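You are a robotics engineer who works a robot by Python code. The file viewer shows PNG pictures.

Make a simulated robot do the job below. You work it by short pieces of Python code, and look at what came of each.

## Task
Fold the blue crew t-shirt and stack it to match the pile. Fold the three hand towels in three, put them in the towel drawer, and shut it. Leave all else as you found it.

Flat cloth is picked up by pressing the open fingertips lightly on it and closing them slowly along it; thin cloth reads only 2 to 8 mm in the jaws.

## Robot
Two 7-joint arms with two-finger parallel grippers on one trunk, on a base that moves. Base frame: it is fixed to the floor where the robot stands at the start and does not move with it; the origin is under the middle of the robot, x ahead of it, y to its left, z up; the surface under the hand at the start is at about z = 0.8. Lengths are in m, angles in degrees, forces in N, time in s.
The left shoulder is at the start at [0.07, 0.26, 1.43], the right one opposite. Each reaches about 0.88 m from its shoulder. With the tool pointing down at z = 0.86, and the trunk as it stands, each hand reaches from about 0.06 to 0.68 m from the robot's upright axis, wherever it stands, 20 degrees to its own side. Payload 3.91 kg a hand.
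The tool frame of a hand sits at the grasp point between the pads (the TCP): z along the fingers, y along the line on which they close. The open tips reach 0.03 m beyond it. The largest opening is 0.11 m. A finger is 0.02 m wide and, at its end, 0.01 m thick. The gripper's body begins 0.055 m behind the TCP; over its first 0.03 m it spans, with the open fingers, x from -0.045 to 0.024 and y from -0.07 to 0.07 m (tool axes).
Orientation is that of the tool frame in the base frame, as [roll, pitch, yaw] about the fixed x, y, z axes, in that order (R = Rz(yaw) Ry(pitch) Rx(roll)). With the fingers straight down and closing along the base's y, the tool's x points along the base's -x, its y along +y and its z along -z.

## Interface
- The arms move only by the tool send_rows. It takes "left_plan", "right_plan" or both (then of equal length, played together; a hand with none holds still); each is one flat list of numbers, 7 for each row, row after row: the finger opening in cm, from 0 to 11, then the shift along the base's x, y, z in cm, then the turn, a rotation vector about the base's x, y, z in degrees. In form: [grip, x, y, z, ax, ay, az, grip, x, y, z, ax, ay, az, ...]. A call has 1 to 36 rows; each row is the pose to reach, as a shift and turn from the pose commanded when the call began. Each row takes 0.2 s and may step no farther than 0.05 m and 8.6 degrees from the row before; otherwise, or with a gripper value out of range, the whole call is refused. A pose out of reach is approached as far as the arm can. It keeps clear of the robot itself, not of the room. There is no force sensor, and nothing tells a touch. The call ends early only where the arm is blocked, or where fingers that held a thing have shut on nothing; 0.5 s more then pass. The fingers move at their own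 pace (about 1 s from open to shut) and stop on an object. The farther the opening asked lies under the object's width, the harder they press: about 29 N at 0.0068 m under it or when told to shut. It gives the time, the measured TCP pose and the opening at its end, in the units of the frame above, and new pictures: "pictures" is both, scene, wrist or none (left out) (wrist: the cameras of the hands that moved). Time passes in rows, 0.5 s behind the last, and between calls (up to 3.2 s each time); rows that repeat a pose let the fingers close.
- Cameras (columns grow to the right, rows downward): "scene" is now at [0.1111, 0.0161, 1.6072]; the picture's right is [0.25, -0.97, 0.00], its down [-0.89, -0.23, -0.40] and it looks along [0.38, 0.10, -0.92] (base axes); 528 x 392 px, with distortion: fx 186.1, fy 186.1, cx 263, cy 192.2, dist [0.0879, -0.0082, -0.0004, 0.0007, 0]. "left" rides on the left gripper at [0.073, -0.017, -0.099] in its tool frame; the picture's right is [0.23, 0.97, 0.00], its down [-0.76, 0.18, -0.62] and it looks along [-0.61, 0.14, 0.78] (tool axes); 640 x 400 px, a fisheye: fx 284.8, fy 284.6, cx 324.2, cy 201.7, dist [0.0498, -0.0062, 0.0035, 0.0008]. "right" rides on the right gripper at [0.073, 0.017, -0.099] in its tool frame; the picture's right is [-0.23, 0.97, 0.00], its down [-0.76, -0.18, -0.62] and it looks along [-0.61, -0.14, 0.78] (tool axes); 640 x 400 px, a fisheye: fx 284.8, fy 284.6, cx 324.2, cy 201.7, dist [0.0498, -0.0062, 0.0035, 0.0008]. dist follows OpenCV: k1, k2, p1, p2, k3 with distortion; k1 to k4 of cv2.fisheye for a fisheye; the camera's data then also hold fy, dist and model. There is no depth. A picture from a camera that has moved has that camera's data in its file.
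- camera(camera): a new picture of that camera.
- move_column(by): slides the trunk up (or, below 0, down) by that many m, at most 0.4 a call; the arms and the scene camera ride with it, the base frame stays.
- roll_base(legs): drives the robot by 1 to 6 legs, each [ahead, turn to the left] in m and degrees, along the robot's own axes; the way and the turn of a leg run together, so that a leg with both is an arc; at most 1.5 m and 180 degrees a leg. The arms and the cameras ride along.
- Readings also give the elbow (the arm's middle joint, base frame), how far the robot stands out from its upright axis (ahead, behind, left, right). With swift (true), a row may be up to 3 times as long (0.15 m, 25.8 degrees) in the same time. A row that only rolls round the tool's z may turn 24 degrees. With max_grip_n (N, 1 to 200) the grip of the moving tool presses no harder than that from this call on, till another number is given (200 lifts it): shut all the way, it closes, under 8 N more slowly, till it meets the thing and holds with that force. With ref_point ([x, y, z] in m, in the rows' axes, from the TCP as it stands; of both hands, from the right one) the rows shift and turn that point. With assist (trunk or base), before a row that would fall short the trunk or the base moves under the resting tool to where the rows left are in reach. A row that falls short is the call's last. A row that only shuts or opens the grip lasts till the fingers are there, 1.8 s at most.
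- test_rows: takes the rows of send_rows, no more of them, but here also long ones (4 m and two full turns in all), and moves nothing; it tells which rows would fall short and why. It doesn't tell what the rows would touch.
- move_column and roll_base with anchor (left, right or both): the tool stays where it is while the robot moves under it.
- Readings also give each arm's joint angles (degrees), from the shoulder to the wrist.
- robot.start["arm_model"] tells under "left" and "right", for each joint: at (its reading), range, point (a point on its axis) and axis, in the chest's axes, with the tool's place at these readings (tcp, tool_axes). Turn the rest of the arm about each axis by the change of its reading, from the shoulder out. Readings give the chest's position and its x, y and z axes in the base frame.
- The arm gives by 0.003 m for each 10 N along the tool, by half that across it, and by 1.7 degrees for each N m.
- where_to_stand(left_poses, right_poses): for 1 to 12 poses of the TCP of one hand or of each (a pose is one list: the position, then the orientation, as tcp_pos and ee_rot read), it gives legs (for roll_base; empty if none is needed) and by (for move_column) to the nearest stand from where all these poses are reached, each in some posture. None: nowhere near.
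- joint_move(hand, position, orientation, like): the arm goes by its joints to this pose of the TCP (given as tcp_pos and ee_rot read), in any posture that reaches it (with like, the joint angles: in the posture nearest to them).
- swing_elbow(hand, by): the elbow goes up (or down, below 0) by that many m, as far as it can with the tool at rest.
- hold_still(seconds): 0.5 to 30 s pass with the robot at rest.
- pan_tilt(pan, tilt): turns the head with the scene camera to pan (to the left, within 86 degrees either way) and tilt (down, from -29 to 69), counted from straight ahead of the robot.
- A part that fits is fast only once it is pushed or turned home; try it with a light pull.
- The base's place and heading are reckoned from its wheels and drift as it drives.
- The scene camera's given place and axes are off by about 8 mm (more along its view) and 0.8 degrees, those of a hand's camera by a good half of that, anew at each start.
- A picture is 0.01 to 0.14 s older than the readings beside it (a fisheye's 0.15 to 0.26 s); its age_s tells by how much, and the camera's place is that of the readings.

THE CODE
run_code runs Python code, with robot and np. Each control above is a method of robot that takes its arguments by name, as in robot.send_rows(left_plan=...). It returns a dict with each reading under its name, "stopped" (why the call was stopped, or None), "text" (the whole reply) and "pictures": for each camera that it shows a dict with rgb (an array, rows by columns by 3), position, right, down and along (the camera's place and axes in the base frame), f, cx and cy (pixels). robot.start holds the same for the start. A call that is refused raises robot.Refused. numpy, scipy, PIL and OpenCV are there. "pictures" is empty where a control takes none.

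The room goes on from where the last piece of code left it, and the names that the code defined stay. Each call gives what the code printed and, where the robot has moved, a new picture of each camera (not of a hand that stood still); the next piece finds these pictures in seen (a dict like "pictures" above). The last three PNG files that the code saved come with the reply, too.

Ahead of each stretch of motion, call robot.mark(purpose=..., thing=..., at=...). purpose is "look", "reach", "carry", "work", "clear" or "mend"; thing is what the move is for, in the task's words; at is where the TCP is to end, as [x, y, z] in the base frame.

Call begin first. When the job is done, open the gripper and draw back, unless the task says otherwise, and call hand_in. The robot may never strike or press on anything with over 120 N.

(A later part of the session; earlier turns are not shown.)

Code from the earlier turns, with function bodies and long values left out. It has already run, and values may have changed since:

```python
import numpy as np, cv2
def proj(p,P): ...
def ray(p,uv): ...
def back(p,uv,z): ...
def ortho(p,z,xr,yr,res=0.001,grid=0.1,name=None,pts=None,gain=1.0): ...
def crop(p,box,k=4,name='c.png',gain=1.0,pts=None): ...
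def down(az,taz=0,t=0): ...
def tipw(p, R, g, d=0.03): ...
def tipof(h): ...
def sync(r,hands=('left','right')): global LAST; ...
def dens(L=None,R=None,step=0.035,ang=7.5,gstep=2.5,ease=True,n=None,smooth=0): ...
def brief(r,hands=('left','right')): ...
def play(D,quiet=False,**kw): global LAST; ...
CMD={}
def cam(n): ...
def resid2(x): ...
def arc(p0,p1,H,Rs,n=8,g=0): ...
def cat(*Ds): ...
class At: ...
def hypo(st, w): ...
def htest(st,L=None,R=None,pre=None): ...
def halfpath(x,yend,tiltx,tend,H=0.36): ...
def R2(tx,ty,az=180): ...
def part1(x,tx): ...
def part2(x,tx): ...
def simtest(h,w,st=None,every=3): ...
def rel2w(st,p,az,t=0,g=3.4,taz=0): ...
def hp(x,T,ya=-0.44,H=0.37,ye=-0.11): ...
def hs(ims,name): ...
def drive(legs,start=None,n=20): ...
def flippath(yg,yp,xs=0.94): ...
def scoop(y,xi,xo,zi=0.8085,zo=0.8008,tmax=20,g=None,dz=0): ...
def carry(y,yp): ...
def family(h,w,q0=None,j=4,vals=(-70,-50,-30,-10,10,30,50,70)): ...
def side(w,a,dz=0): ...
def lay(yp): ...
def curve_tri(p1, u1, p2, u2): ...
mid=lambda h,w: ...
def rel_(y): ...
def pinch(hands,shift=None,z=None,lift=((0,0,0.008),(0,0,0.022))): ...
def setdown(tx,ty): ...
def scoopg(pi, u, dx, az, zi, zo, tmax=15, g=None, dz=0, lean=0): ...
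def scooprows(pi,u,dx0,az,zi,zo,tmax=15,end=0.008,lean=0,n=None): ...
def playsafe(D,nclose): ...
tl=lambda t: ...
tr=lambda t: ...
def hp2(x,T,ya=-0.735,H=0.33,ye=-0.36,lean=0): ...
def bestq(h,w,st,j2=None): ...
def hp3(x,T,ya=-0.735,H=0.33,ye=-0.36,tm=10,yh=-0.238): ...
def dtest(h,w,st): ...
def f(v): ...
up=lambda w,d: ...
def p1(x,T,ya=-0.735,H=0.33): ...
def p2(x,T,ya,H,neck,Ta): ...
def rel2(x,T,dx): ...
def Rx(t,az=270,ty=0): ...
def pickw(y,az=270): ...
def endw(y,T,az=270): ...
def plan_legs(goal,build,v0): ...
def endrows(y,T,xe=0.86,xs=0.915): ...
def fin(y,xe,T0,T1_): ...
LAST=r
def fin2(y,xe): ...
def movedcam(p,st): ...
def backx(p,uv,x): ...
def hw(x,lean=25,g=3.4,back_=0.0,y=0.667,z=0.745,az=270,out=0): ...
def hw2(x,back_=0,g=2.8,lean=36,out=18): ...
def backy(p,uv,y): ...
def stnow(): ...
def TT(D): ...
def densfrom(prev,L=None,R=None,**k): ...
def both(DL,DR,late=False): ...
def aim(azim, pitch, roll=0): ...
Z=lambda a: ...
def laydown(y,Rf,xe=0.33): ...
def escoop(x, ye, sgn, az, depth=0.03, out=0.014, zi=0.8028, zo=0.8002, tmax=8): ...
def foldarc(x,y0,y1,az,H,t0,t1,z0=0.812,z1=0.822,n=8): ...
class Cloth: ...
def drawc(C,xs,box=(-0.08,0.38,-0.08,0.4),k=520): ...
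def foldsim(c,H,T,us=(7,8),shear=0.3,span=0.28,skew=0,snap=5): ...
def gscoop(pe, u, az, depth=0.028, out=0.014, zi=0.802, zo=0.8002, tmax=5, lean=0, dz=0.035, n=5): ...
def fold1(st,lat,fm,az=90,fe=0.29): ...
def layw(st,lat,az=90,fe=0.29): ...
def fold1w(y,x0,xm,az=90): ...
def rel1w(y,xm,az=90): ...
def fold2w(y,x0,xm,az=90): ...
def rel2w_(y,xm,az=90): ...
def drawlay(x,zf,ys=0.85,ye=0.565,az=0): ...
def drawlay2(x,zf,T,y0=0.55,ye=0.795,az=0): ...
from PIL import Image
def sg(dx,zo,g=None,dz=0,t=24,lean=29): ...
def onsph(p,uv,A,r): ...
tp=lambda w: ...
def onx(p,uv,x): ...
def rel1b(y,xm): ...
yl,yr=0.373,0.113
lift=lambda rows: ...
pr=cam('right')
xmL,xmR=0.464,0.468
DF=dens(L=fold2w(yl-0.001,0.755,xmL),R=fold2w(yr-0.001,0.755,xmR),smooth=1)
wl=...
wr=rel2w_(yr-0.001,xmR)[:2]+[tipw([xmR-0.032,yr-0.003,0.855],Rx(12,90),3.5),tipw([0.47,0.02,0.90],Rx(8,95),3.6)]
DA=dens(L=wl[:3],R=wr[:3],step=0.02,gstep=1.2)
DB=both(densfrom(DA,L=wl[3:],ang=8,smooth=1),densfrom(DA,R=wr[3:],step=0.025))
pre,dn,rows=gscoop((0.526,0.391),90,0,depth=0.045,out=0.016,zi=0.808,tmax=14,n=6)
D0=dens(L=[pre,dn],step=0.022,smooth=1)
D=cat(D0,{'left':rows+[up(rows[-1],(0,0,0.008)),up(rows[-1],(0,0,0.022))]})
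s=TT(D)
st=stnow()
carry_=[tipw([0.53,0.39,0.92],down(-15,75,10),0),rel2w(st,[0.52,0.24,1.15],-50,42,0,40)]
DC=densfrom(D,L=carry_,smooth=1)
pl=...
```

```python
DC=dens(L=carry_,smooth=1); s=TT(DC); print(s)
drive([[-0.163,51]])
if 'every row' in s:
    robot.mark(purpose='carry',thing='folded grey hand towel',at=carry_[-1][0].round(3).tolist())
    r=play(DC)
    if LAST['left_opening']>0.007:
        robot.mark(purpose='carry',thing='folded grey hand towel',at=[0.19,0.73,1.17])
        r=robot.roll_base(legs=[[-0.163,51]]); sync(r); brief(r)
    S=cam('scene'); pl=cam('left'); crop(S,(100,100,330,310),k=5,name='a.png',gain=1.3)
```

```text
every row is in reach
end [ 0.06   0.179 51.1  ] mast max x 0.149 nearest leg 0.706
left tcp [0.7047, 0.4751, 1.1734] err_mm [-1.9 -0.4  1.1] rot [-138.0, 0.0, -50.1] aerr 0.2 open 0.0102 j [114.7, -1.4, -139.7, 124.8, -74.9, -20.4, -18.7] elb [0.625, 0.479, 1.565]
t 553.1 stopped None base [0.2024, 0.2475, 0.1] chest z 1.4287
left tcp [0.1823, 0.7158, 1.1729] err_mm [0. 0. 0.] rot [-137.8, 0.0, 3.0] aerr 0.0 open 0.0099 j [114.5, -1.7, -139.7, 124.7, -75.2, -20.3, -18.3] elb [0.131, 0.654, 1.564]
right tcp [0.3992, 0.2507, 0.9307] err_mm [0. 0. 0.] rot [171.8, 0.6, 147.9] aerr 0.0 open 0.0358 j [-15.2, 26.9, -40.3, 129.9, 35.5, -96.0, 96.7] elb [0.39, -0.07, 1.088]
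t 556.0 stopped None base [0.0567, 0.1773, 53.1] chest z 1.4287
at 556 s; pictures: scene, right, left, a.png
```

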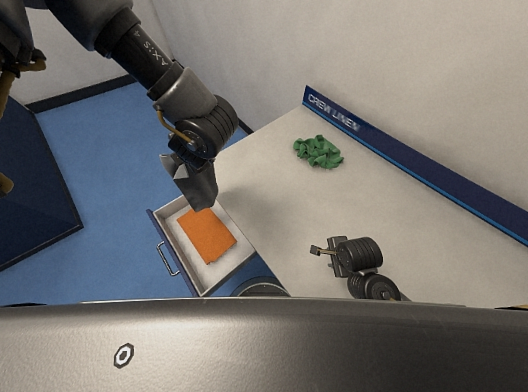

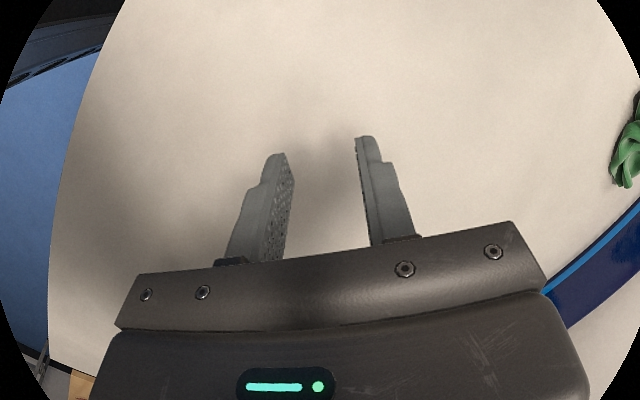

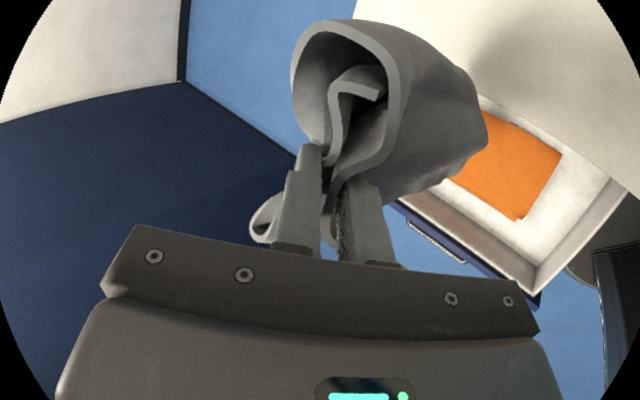

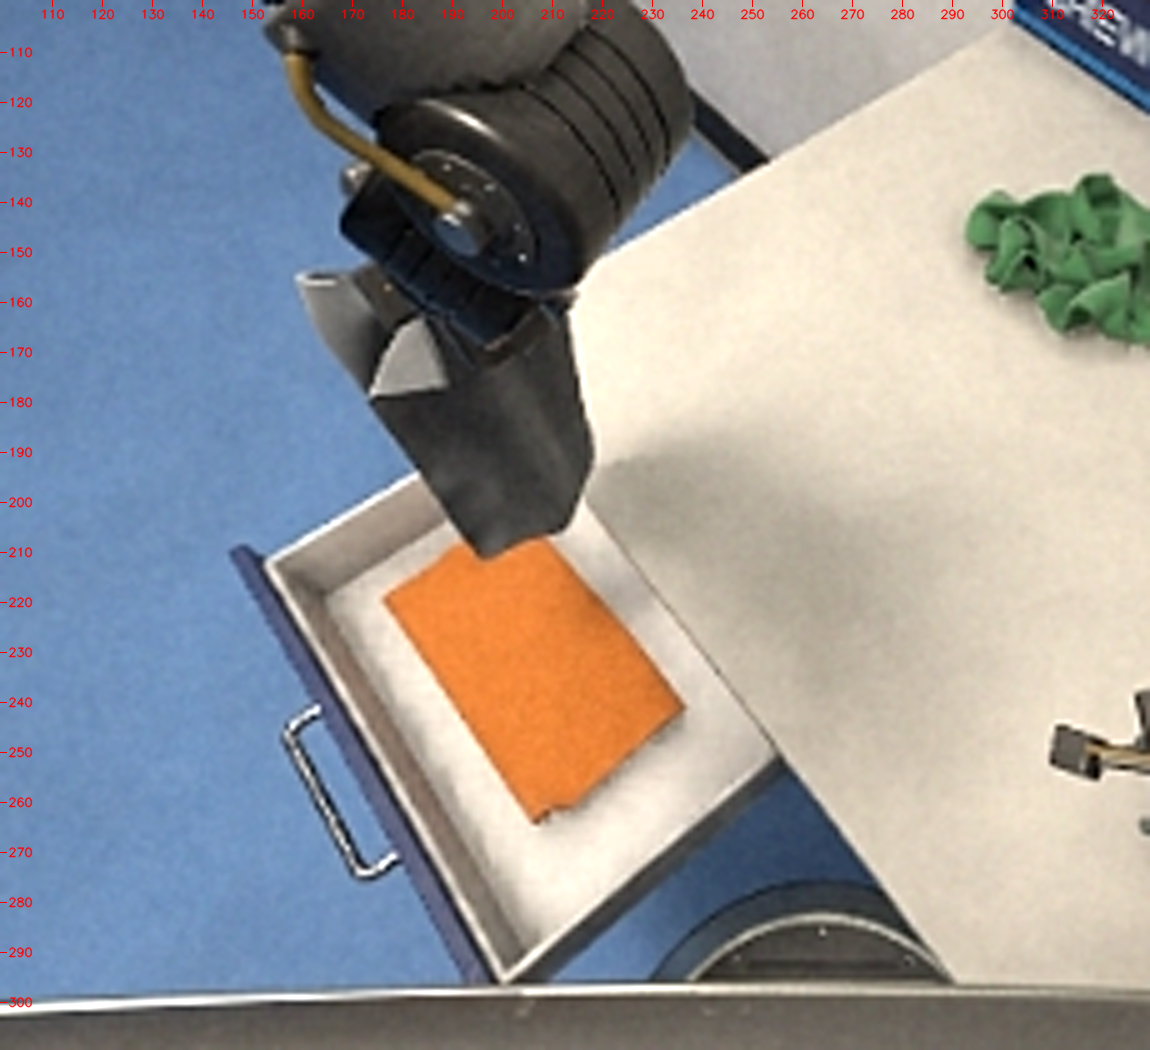

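```python
S=cam('scene'); pl=cam('left')
ortho(S,0.68,(-0.15,0.35),(0.35,1.0),res=0.0007,grid=0.05,name='a.png',gain=1.2)
for nm,uv,z in (('or nl',(176,219.5),0.68),('or nr',(207,264.5),0.68),('or fr',(236.5,241),0.68),('wall NL',(153.5,212),0.762),('wall NR',(200.5,295),0.762),('edge',(255,250),0.80),('edge',(217,199),0.80)):
    print(nm,back(S,uv,z).round(3))
print(tipof('left'))
crop(S,(150,140,230,220),k=12,name='b.png',gain=1.5)
crop(pl,(230,0,520,270),k=4,name='c.png',gain=1.3)
```

```text
or nl [-0.004  0.848  0.68 ]
or nr [0.017 0.556 0.68 ]
or fr [0.182 0.564 0.68 ]
wall NL [-0.058  0.897  0.762]
wall NR [-0.042  0.45   0.762]
edge [0.217 0.45  0.8  ]
edge [0.211 0.756 0.8  ]
[0.1812 0.7359 1.1507]
at 559 s; pictures: a.png, b.png, c.png
```

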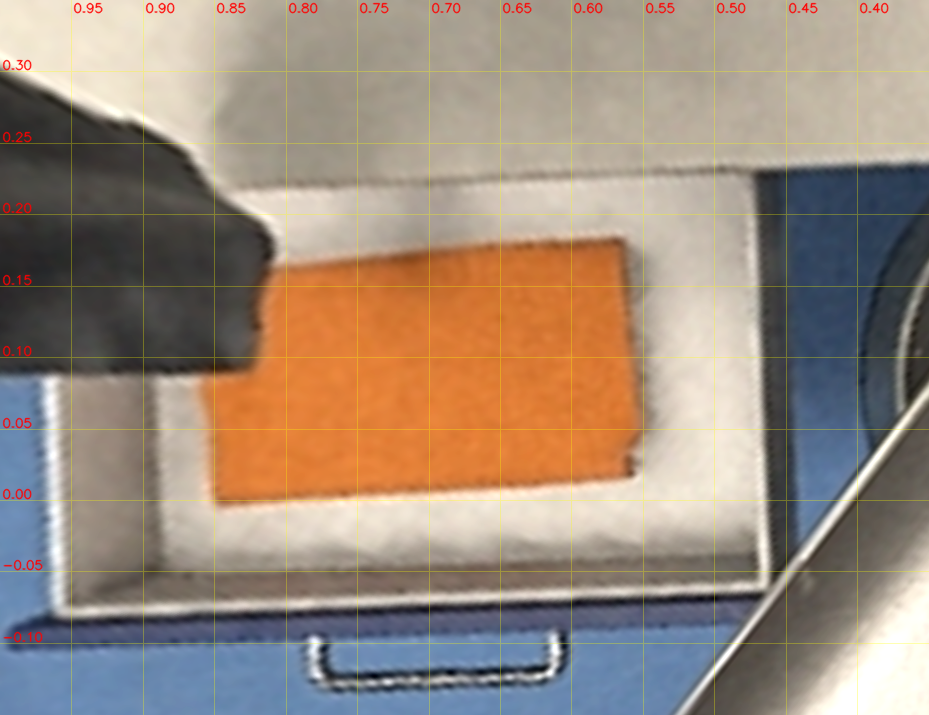

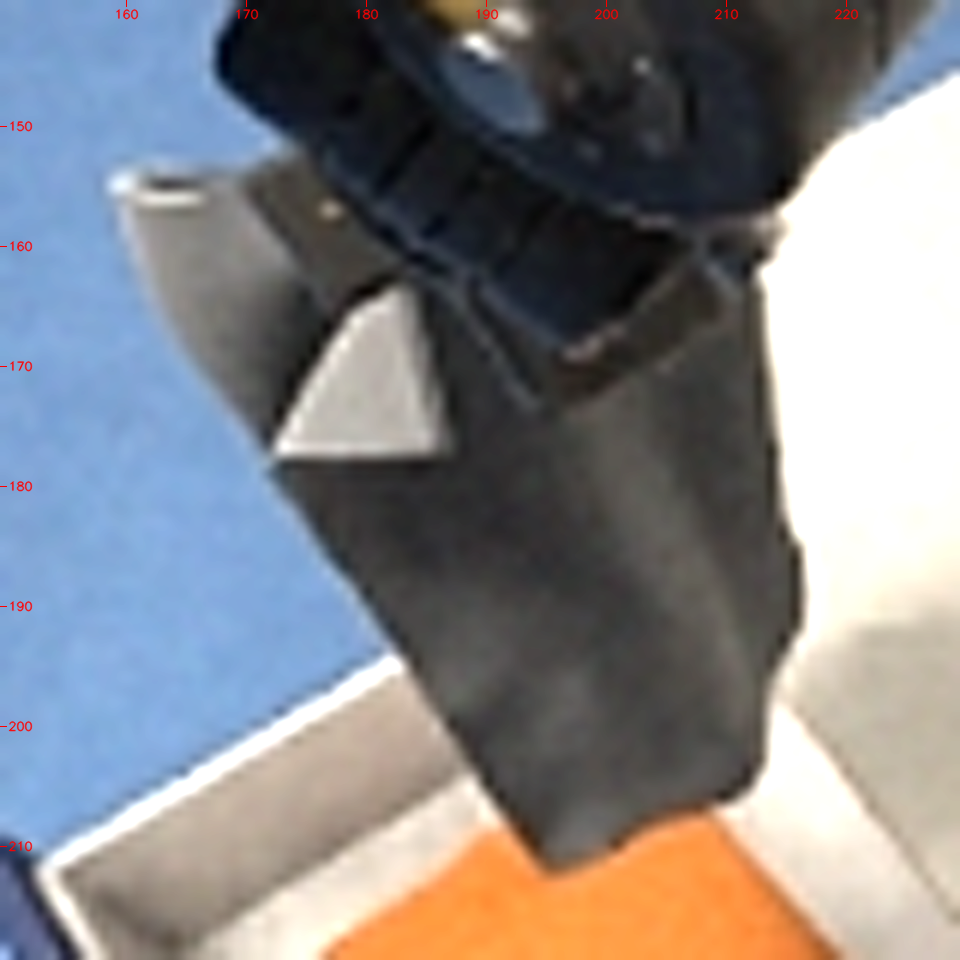

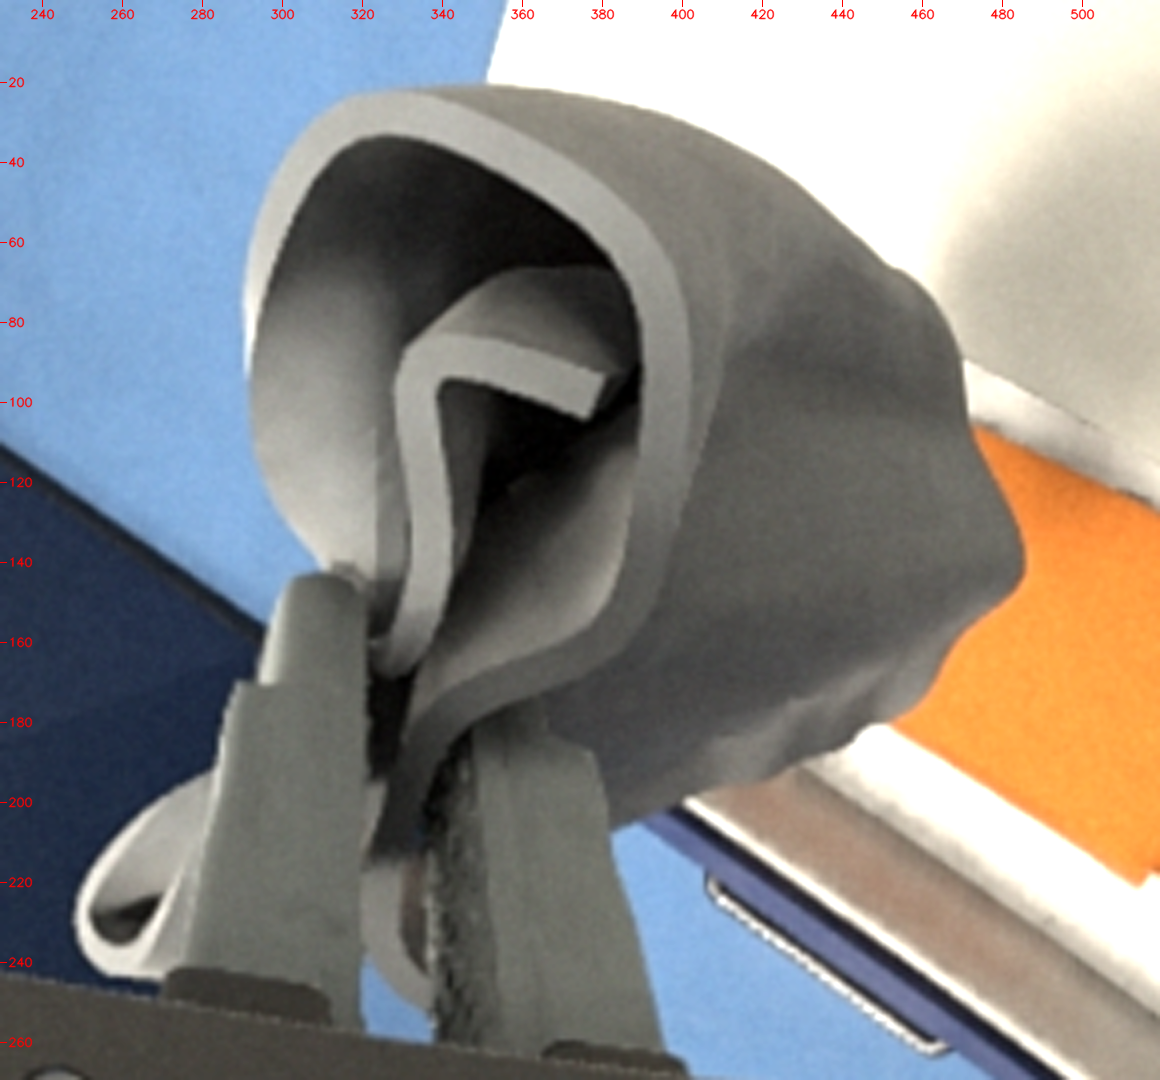

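```python
def drawlay3(xc,skew,zf,T=(24,-5,-8,-5,0),y0=0.55,ye=0.795,az=0):
    w=drawlay2(xc,zf,T,y0,ye,az); out=[]
    for p,R,g in w:
        ty=(p+R.apply([0,0,0.03]))[1]; out.append((p+np.array([-(ty-0.70)*np.tan(np.radians(skew)),0,0]),R,g))
    return out
w=drawlay3(0.088,3,0.68,az=3)
D=dens(L=w[:6],smooth=1); D2=densfrom(D,L=w[6:],step=0.025); s=TT(cat(D,D2)); print(s,len(D['left']))
if 'every row' in s:
    robot.mark(purpose='carry',thing='folded grey hand towel into the drawer',at=w[5][0].round(3).tolist())
    r=play(D)
    S=cam('scene'); pl=cam('left'); ortho(S,0.69,(-0.15,0.35),(0.35,1.0),res=0.0007,grid=0.05,name='a.png',gain=1.2)
```

```text
every row is in reach 20
left tcp [0.082, 0.7943, 0.7357] err_mm [-1.  -0.7  0.7] rot [179.8, -0.2, 2.9] aerr 0.3 open 0.0093 j [51.0, 15.7, -126.6, 27.3, -32.6, 15.0, -107.0] elb [-0.003, 0.658, 1.182]
t 563.2 stopped None base [0.0567, 0.1773, 53.1] chest z 1.4295
at 563 s; pictures: scene, left, a.png
```

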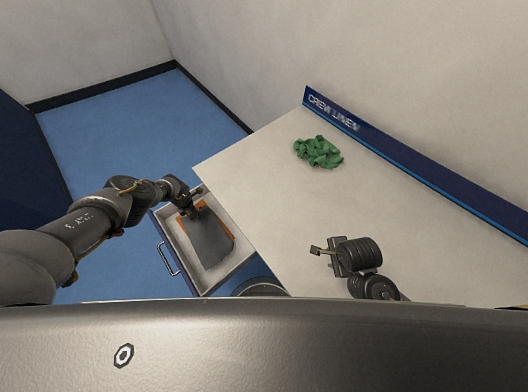

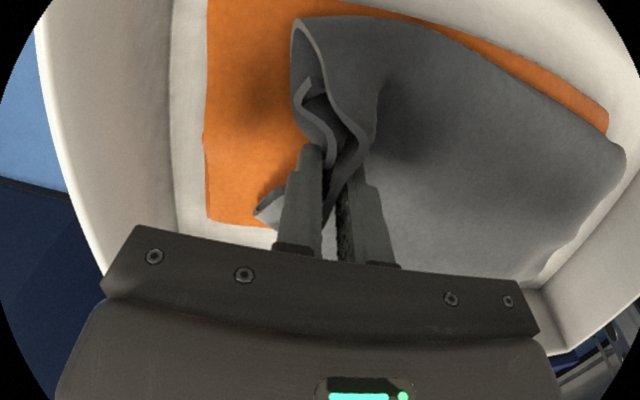

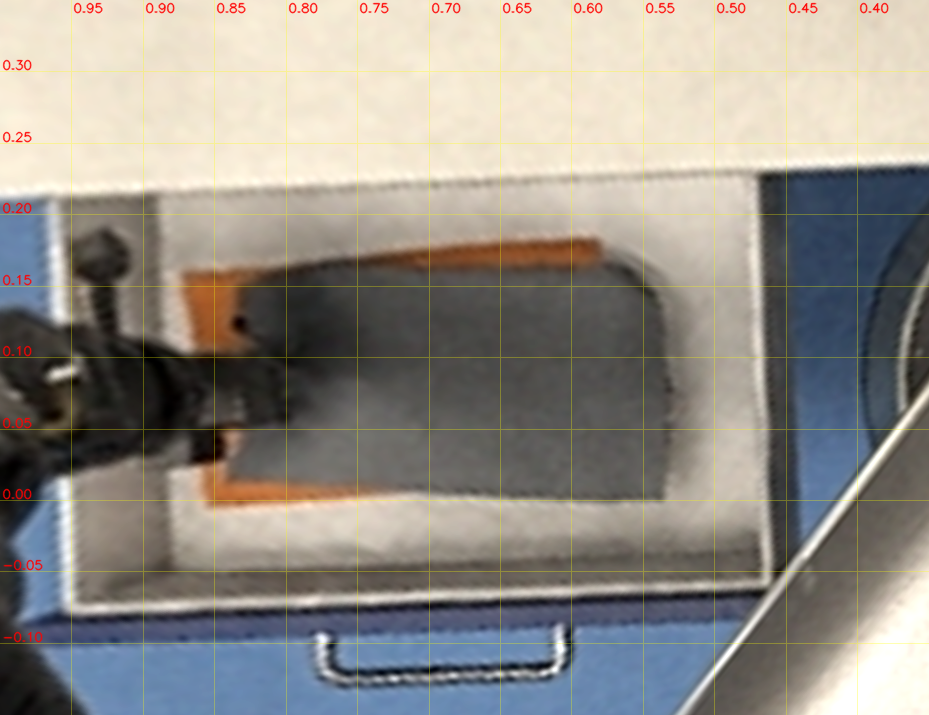

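```python
x0=0.083; ye=0.795; zf=0.68
wr_=[tipw([x0,ye+0.012,zf+0.025],R2(0,1,3),3.2),tipw([x0-0.001,ye+0.032,zf+0.032],R2(0,2,3),4.2),tipw([x0-0.001,ye+0.036,zf+0.06],R2(0,4,3),4.2),tipw([x0,ye+0.01,0.80],R2(0,4,3),4.2),tipw([0.12,0.76,0.88],R2(4,4,10),4.2)]
D=dens(L=wr_,step=0.028,gstep=1.2); s=TT(D); print(s,len(D['left']))
if 'every row' in s:
    robot.mark(purpose='clear',thing='folded grey hand towel',at=wr_[-1][0].round(3).tolist())
    r=play(D)
    S=cam('scene'); pl=cam('left'); ortho(S,0.69,(-0.15,0.35),(0.35,1.0),res=0.0007,grid=0.05,name='a.png',gain=1.2)
    Image.fromarray(pl['rgb']).resize((1280,800),Image.LANCZOS).save('l.png')
```

```text
every row is in reach 12
left tcp [0.1169, 0.7581, 0.9107] err_mm [-1.   0.2  0.8] rot [-176.7, -4.6, 9.7] aerr 0.1 open 0.0426 j [70.5, 37.4, -112.5, 87.4, -50.4, -17.6, -85.5] elb [-0.093, 0.751, 1.312]
t 566.0 stopped None base [0.0567, 0.1773, 53.1] chest z 1.4295
at 566 s; pictures: scene, left, a.png, l.png
```

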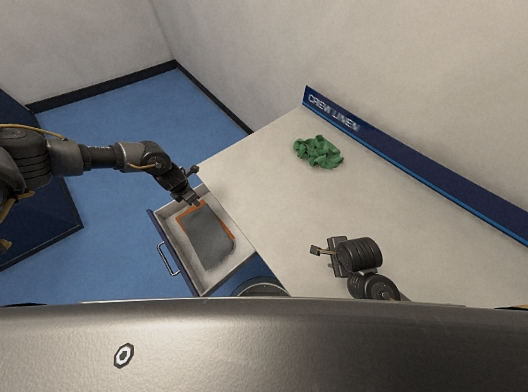

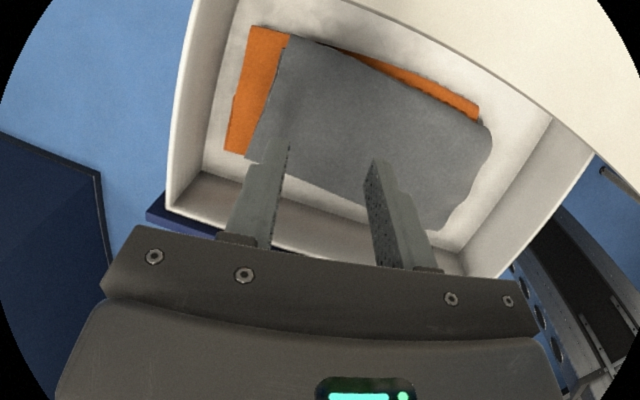

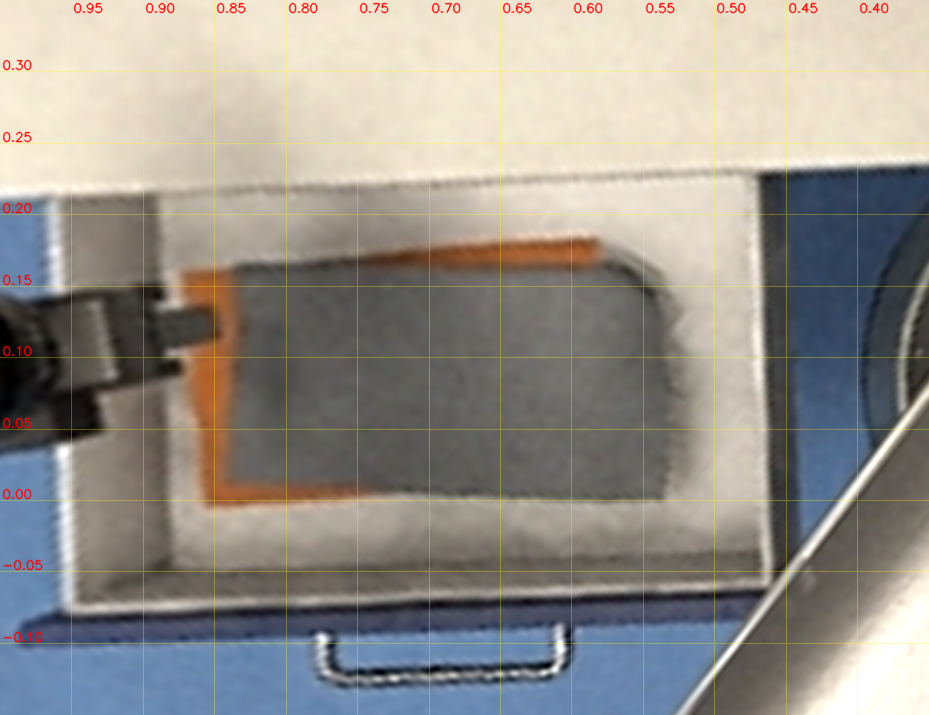

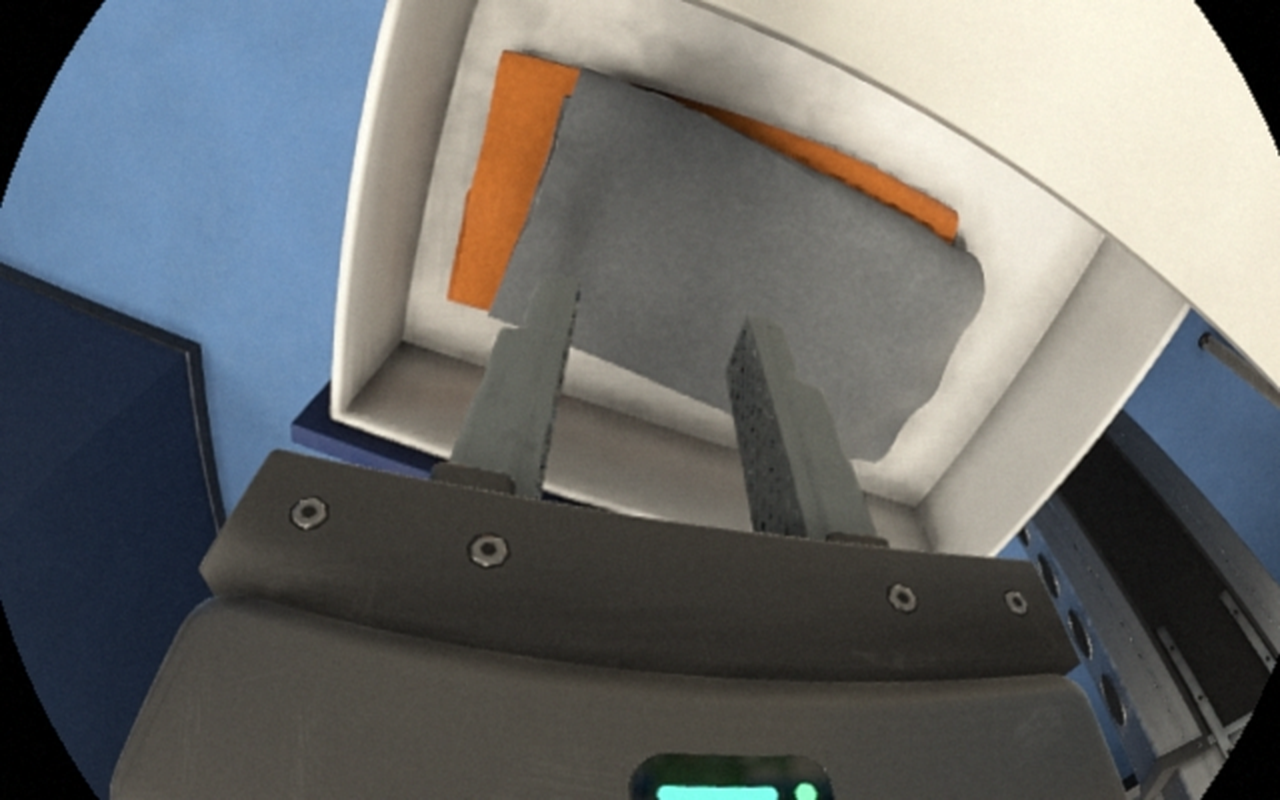

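```python
S=cam('scene'); pl=cam('left')
crop(S,(195,220,250,280),k=16,name='a.png',gain=1.7)
crop(pl,(420,80,520,240),k=7,name='b.png',gain=1.4)
for uv in [(477,122),(490,135),(491,150),(478,175),(468,195),(450,212),(438,230),(480,118)]: print(uv,back(pl,uv,0.68).round(3),back(pl,uv,0.70).round(3))
```

```text
(477, 122) [0.167 0.577 0.68 ] [0.167 0.589 0.7  ]
(490, 135) [0.161 0.549 0.68 ] [0.163 0.563 0.7  ]
(491, 150) [0.145 0.534 0.68 ] [0.147 0.548 0.7  ]
(478, 175) [0.105 0.527 0.68 ] [0.109 0.542 0.7  ]
(468, 195) [0.071 0.52  0.68 ] [0.077 0.536 0.7  ]
(450, 212) [0.034 0.528 0.68 ] [0.043 0.543 0.7  ]
(438, 230) [-0.002  0.525  0.68 ] [0.009 0.54  0.7  ]
(480, 118) [0.173 0.577 0.68 ] [0.174 0.589 0.7  ]
at 566 s; pictures: a.png, b.png
```

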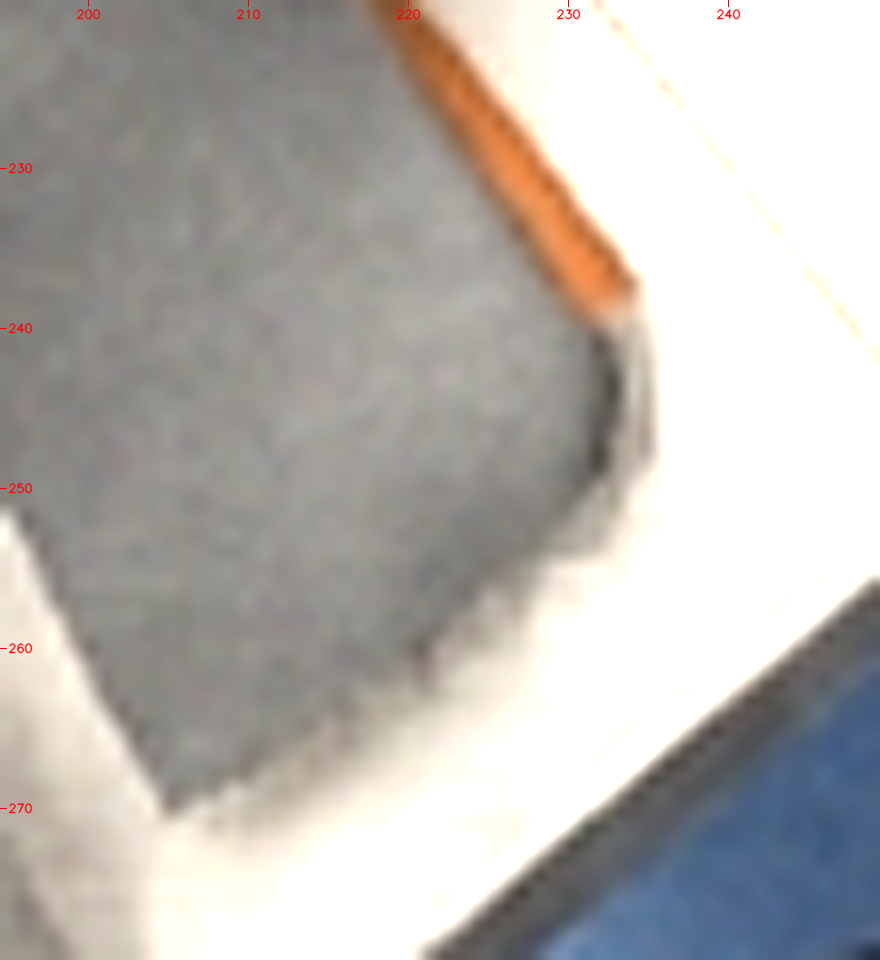

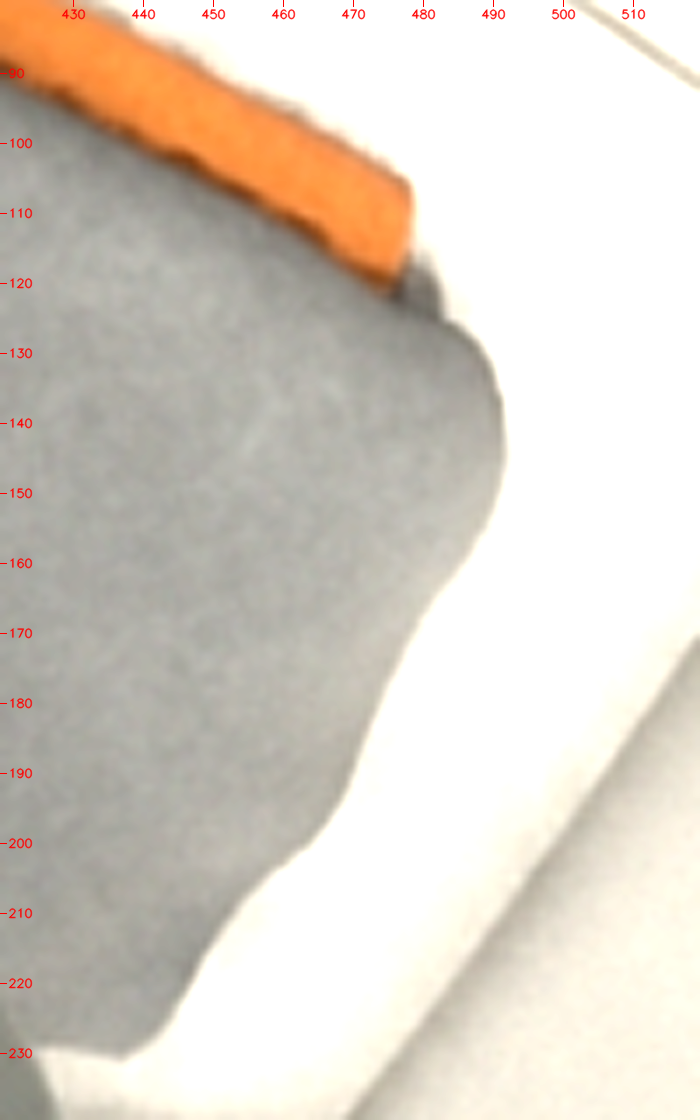

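```python
pre,dn,rows=gscoop((0.112,0.531),272,2,depth=0.028,out=0.015,zi=0.677,zo=0.6675,tmax=12,n=5,lean=9,dz=0.04)
print(pre[1].apply([0,0,1]), 'camera at dn',(dn[0]+dn[1].apply([0.073,-0.017,-0.099])).round(3))
via=tipw([0.10,0.60,0.80],pre[1],4.3)
D0=dens(L=[via,pre],smooth=1); D1=densfrom(D0,L=[dn],step=0.02)
D=cat(D0,D1,{'left':rows+[up(rows[-1],(0,0,0.01)),up(rows[-1],(0,0.002,0.026))]}); print(TT(D),len(D0['left']))
```

```text
[ 0.1489  0.2184 -0.9644] camera at dn [0.164 0.526 0.813]
every row is in reach 10
at 566 s; pictures: scene
```

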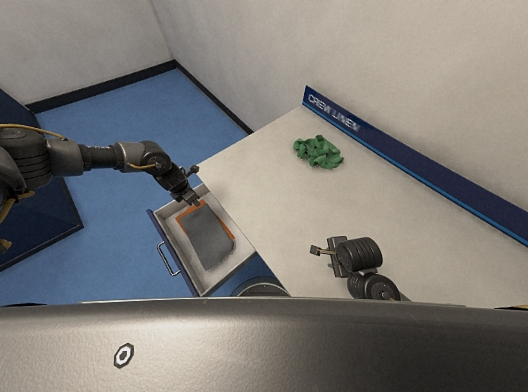

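```python
p_,R_,g_=CMD['left']
def totool(uv,zt):
    d_=R_.inv().apply(ray(pl,uv).ravel()); o=R_.inv().apply(np.array(pl['position'])-p_); return (o+d_*(zt-o[2])/d_[2]).round(4)
print(totool((137,226),-0.055),totool((515,281),-0.055),totool((100,285),-0.075),totool((540,331),-0.075))
for uv in [(594,152),(560,205),(500,272)]: print('wall top',back(pl,uv,0.762).round(3))
for uv in [(552,118),(510,175),(458,252)]: print('wall foot',back(pl,uv,0.667).round(3))
for uv in [(255,250),(230,270),(203,293)]: print('wall top S',back(S,uv,0.762).round(3))
```

```text
[ 0.0189 -0.0568 -0.055 ] [ 0.0198  0.0573 -0.055 ] [ 0.0206 -0.056  -0.075 ] [ 0.0215  0.0556 -0.075 ]
wall top [0.226 0.456 0.762]
wall top [0.145 0.446 0.762]
wall top [0.017 0.446 0.762]
wall foot [0.235 0.461 0.667]
wall foot [0.127 0.466 0.667]
wall foot [-0.035  0.448  0.667]
wall top S [0.221 0.457 0.762]
wall top S [0.092 0.455 0.762]
wall top S [-0.032  0.45   0.762]
at 566 s; pictures: none, as the robot has not moved
```

```python
pre,dn,rows=gscoop((0.112,0.532),272,2,depth=0.029,out=0.012,zi=0.677,zo=0.668,tmax=10,n=5,lean=9,dz=0.04)
via=tipw([0.10,0.61,0.80],pre[1],4.2)
D0=dens(L=[via,pre],smooth=1); s=TT(D0); print(s)
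if 'every row' in s:
    robot.mark(purpose='mend',thing='hooked corner of the folded grey hand towel',at=pre[0].round(3).tolist())
    r=play(D0)
    pl=cam('left'); crop(pl,(200,0,500,270),k=4,name='a.png',gain=1.2,pts=None)
    print([proj(pl,np.array(q)).round(0) for q in ([0.112,0.532,0.67],[0.112,0.52,0.667],[0.112,0.561,0.678],[0.165,0.53,0.67])])
```

```text
every row is in reach
left tcp [0.1063, 0.5339, 0.743] err_mm [-0.9 -0.1 -0. ] rot [-167.5, -8.9, 0.1] aerr 0.1 open 0.0426 j [43.4, 21.6, -123.5, 85.8, -20.7, -51.6, -93.9] elb [-0.056, 0.648, 1.155]
t 568.5 stopped None base [0.0567, 0.1773, 53.1] chest z 1.4295
[array([352., 145.]), array([369., 149.]), array([308., 134.]), array([380.,  69.])]
at 569 s; pictures: scene, left, a.png
```

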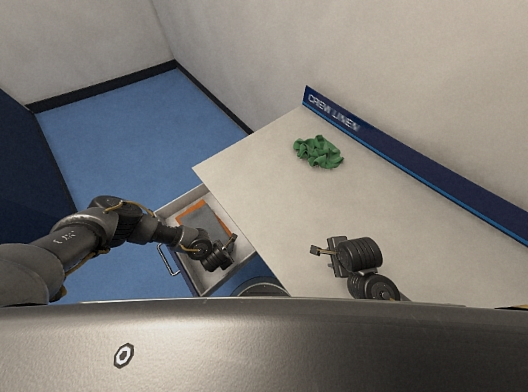

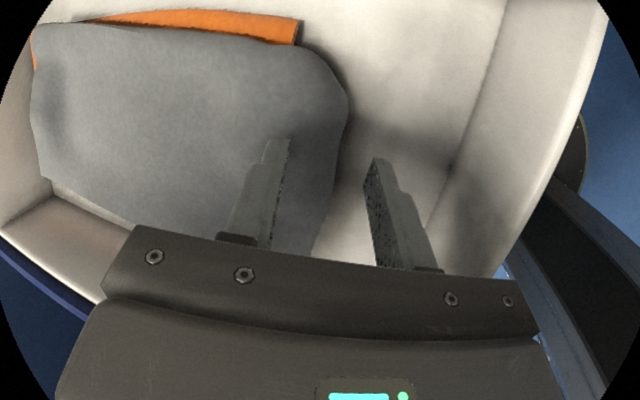

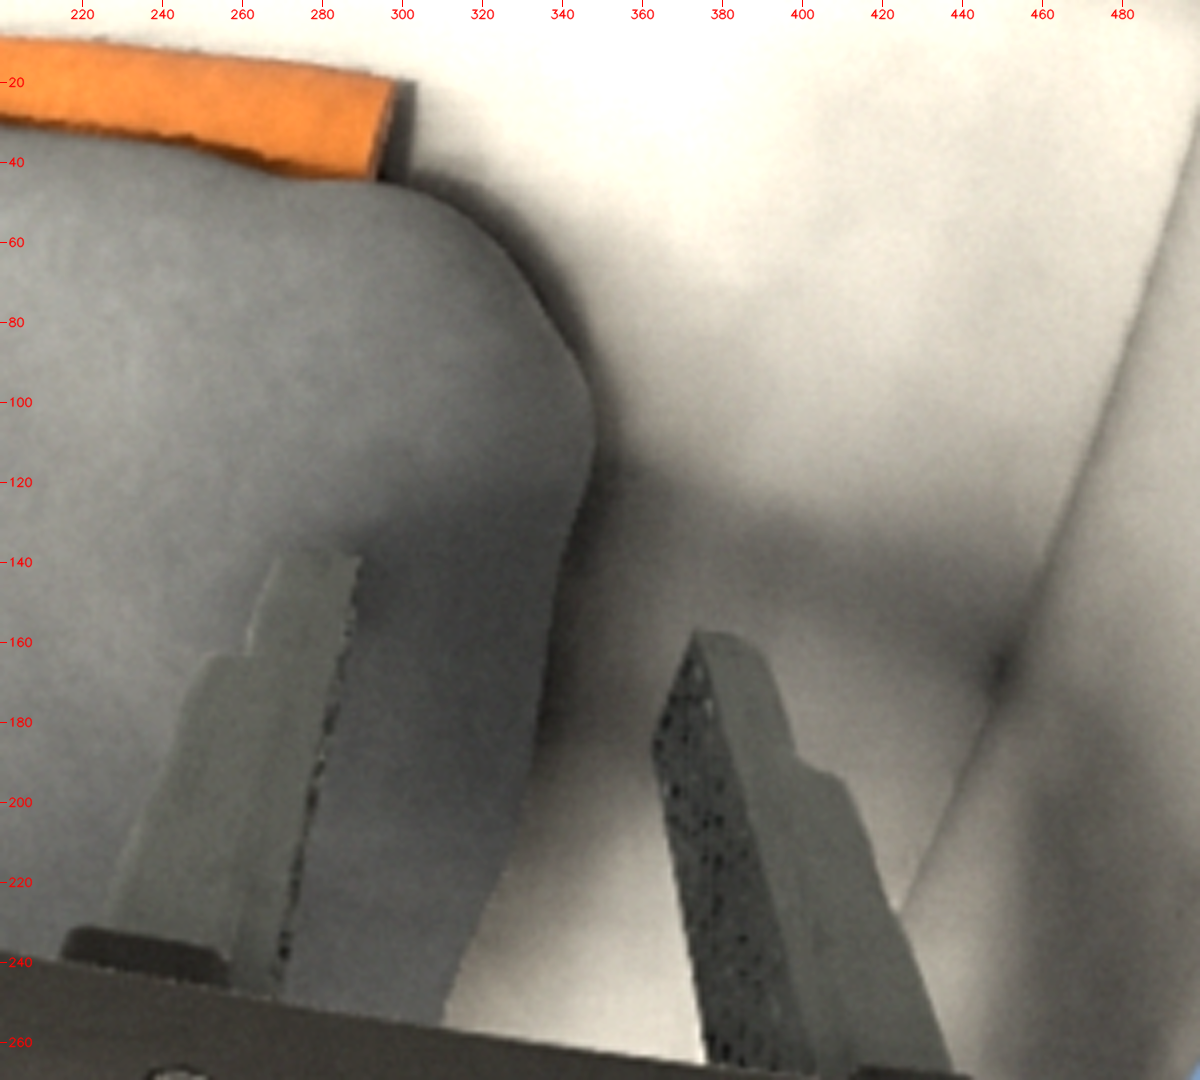

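```python
print(back(pl,(340,141),0.675).round(4))
pre,dn,rows=gscoop((0.116,0.539),272,2,depth=0.027,out=0.014,zi=0.678,zo=0.668,tmax=13,n=5,lean=9,dz=0.04)
D1=dens(L=[dn],step=0.02)
D=cat(D1,{'left':rows+[up(rows[-1],(0,0,0.01)),up(rows[-1],(0,0.002,0.03))]}); s=TT(D); print(s)
if 'every row' in s:
    r=playsafe(D,len(D1['left'])+len(rows))
    pl=cam('left'); crop(pl,(200,0,500,270),k=4,name='a.png',gain=1.2)
```

```text
[0.1133 0.54   0.675 ]
every row is in reach
left tcp [0.11, 0.5587, 0.7301] err_mm [-0.7  0.   0.7] rot [-166.8, -8.9, 0.1] aerr 0.2 open 0.003 j [43.9, 21.1, -124.2, 80.7, -18.9, -47.4, -95.5] elb [-0.052, 0.649, 1.156]
t 572.0 stopped None base [0.0567, 0.1773, 53.1] chest z 1.4295
at 572 s; pictures: scene, left, a.png
```

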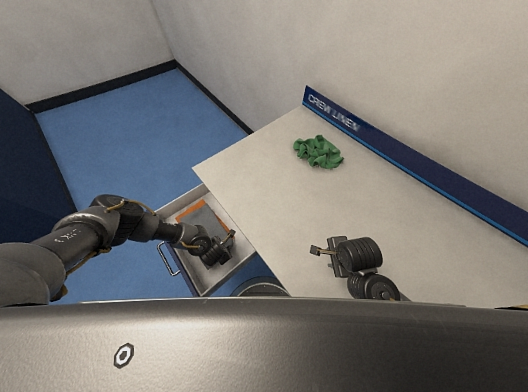

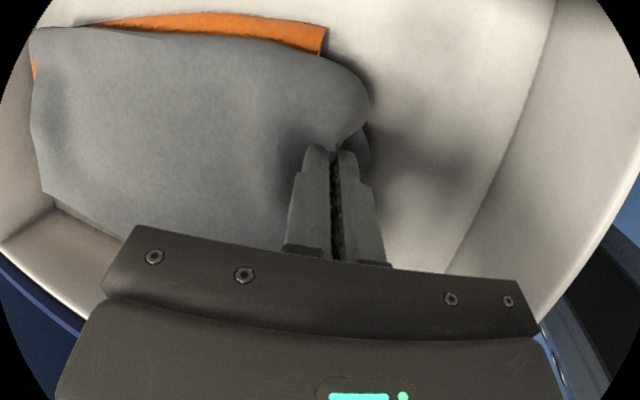

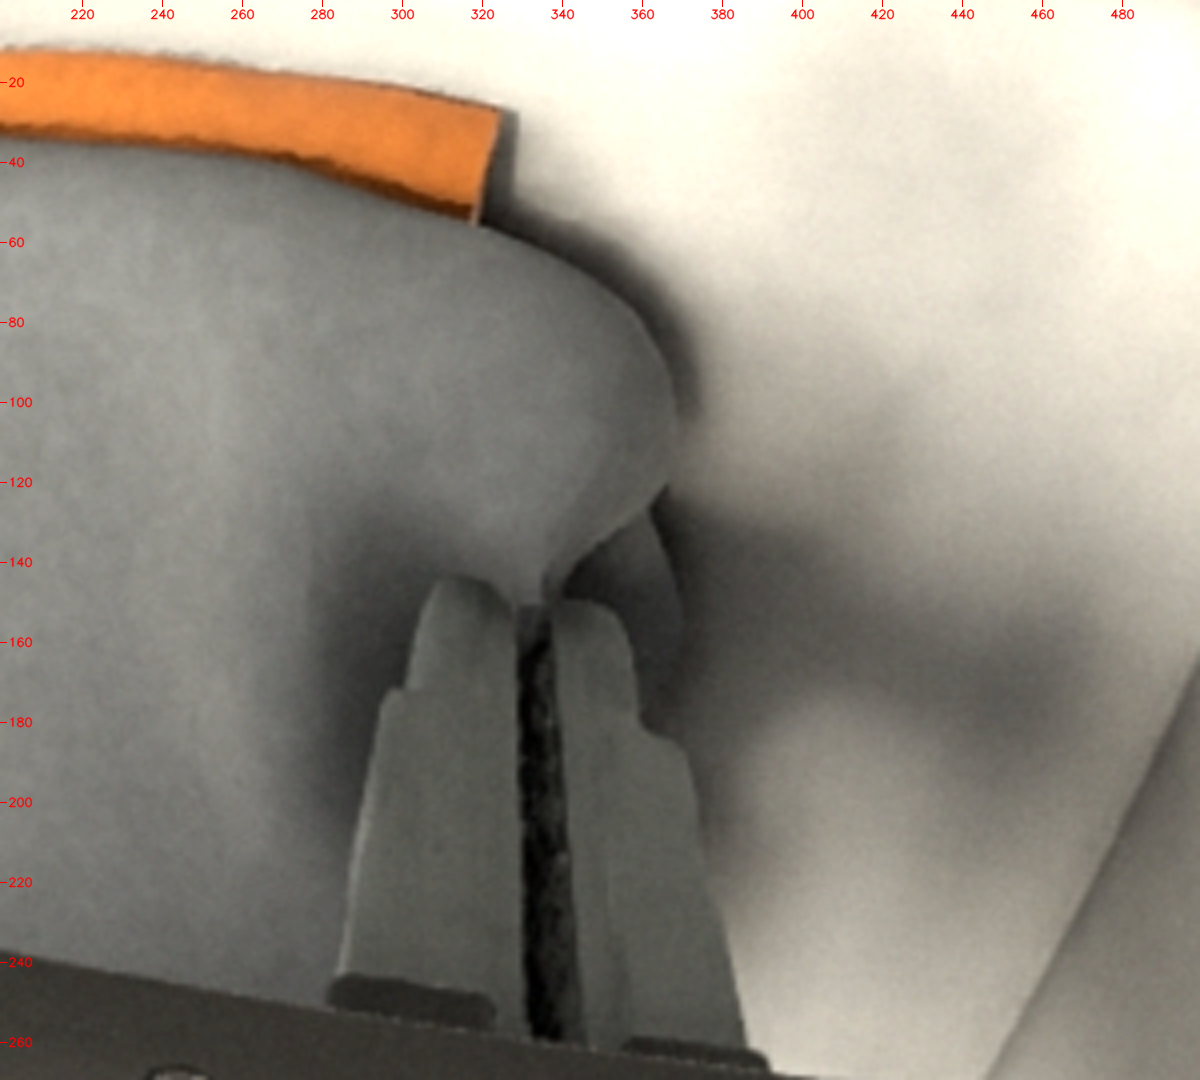

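```python
c0=CMD['left']
D={'left':[up(c0,(0.003,0.004,0.012)),up(c0,(0.007,0.010,0.026)),up(c0,(0.010,0.016,0.04))]}
r=play(D)
pl=cam('left'); S=cam('scene'); crop(pl,(150,0,500,270),k=4,name='a.png',gain=1.2); crop(S,(185,210,255,280),k=13,name='b.png',gain=1.6)
```

```text
left tcp [0.1195, 0.5748, 0.7697] err_mm [-1.2  0.1  0.3] rot [-166.9, -8.9, 0.1] aerr 0.2 open 0.003 j [47.9, 24.2, -120.6, 88.2, -26.5, -49.7, -92.4] elb [-0.058, 0.672, 1.179]
t 573.0 stopped None base [0.0567, 0.1773, 53.1] chest z 1.4295
at 573 s; pictures: scene, left, a.png, b.png
```

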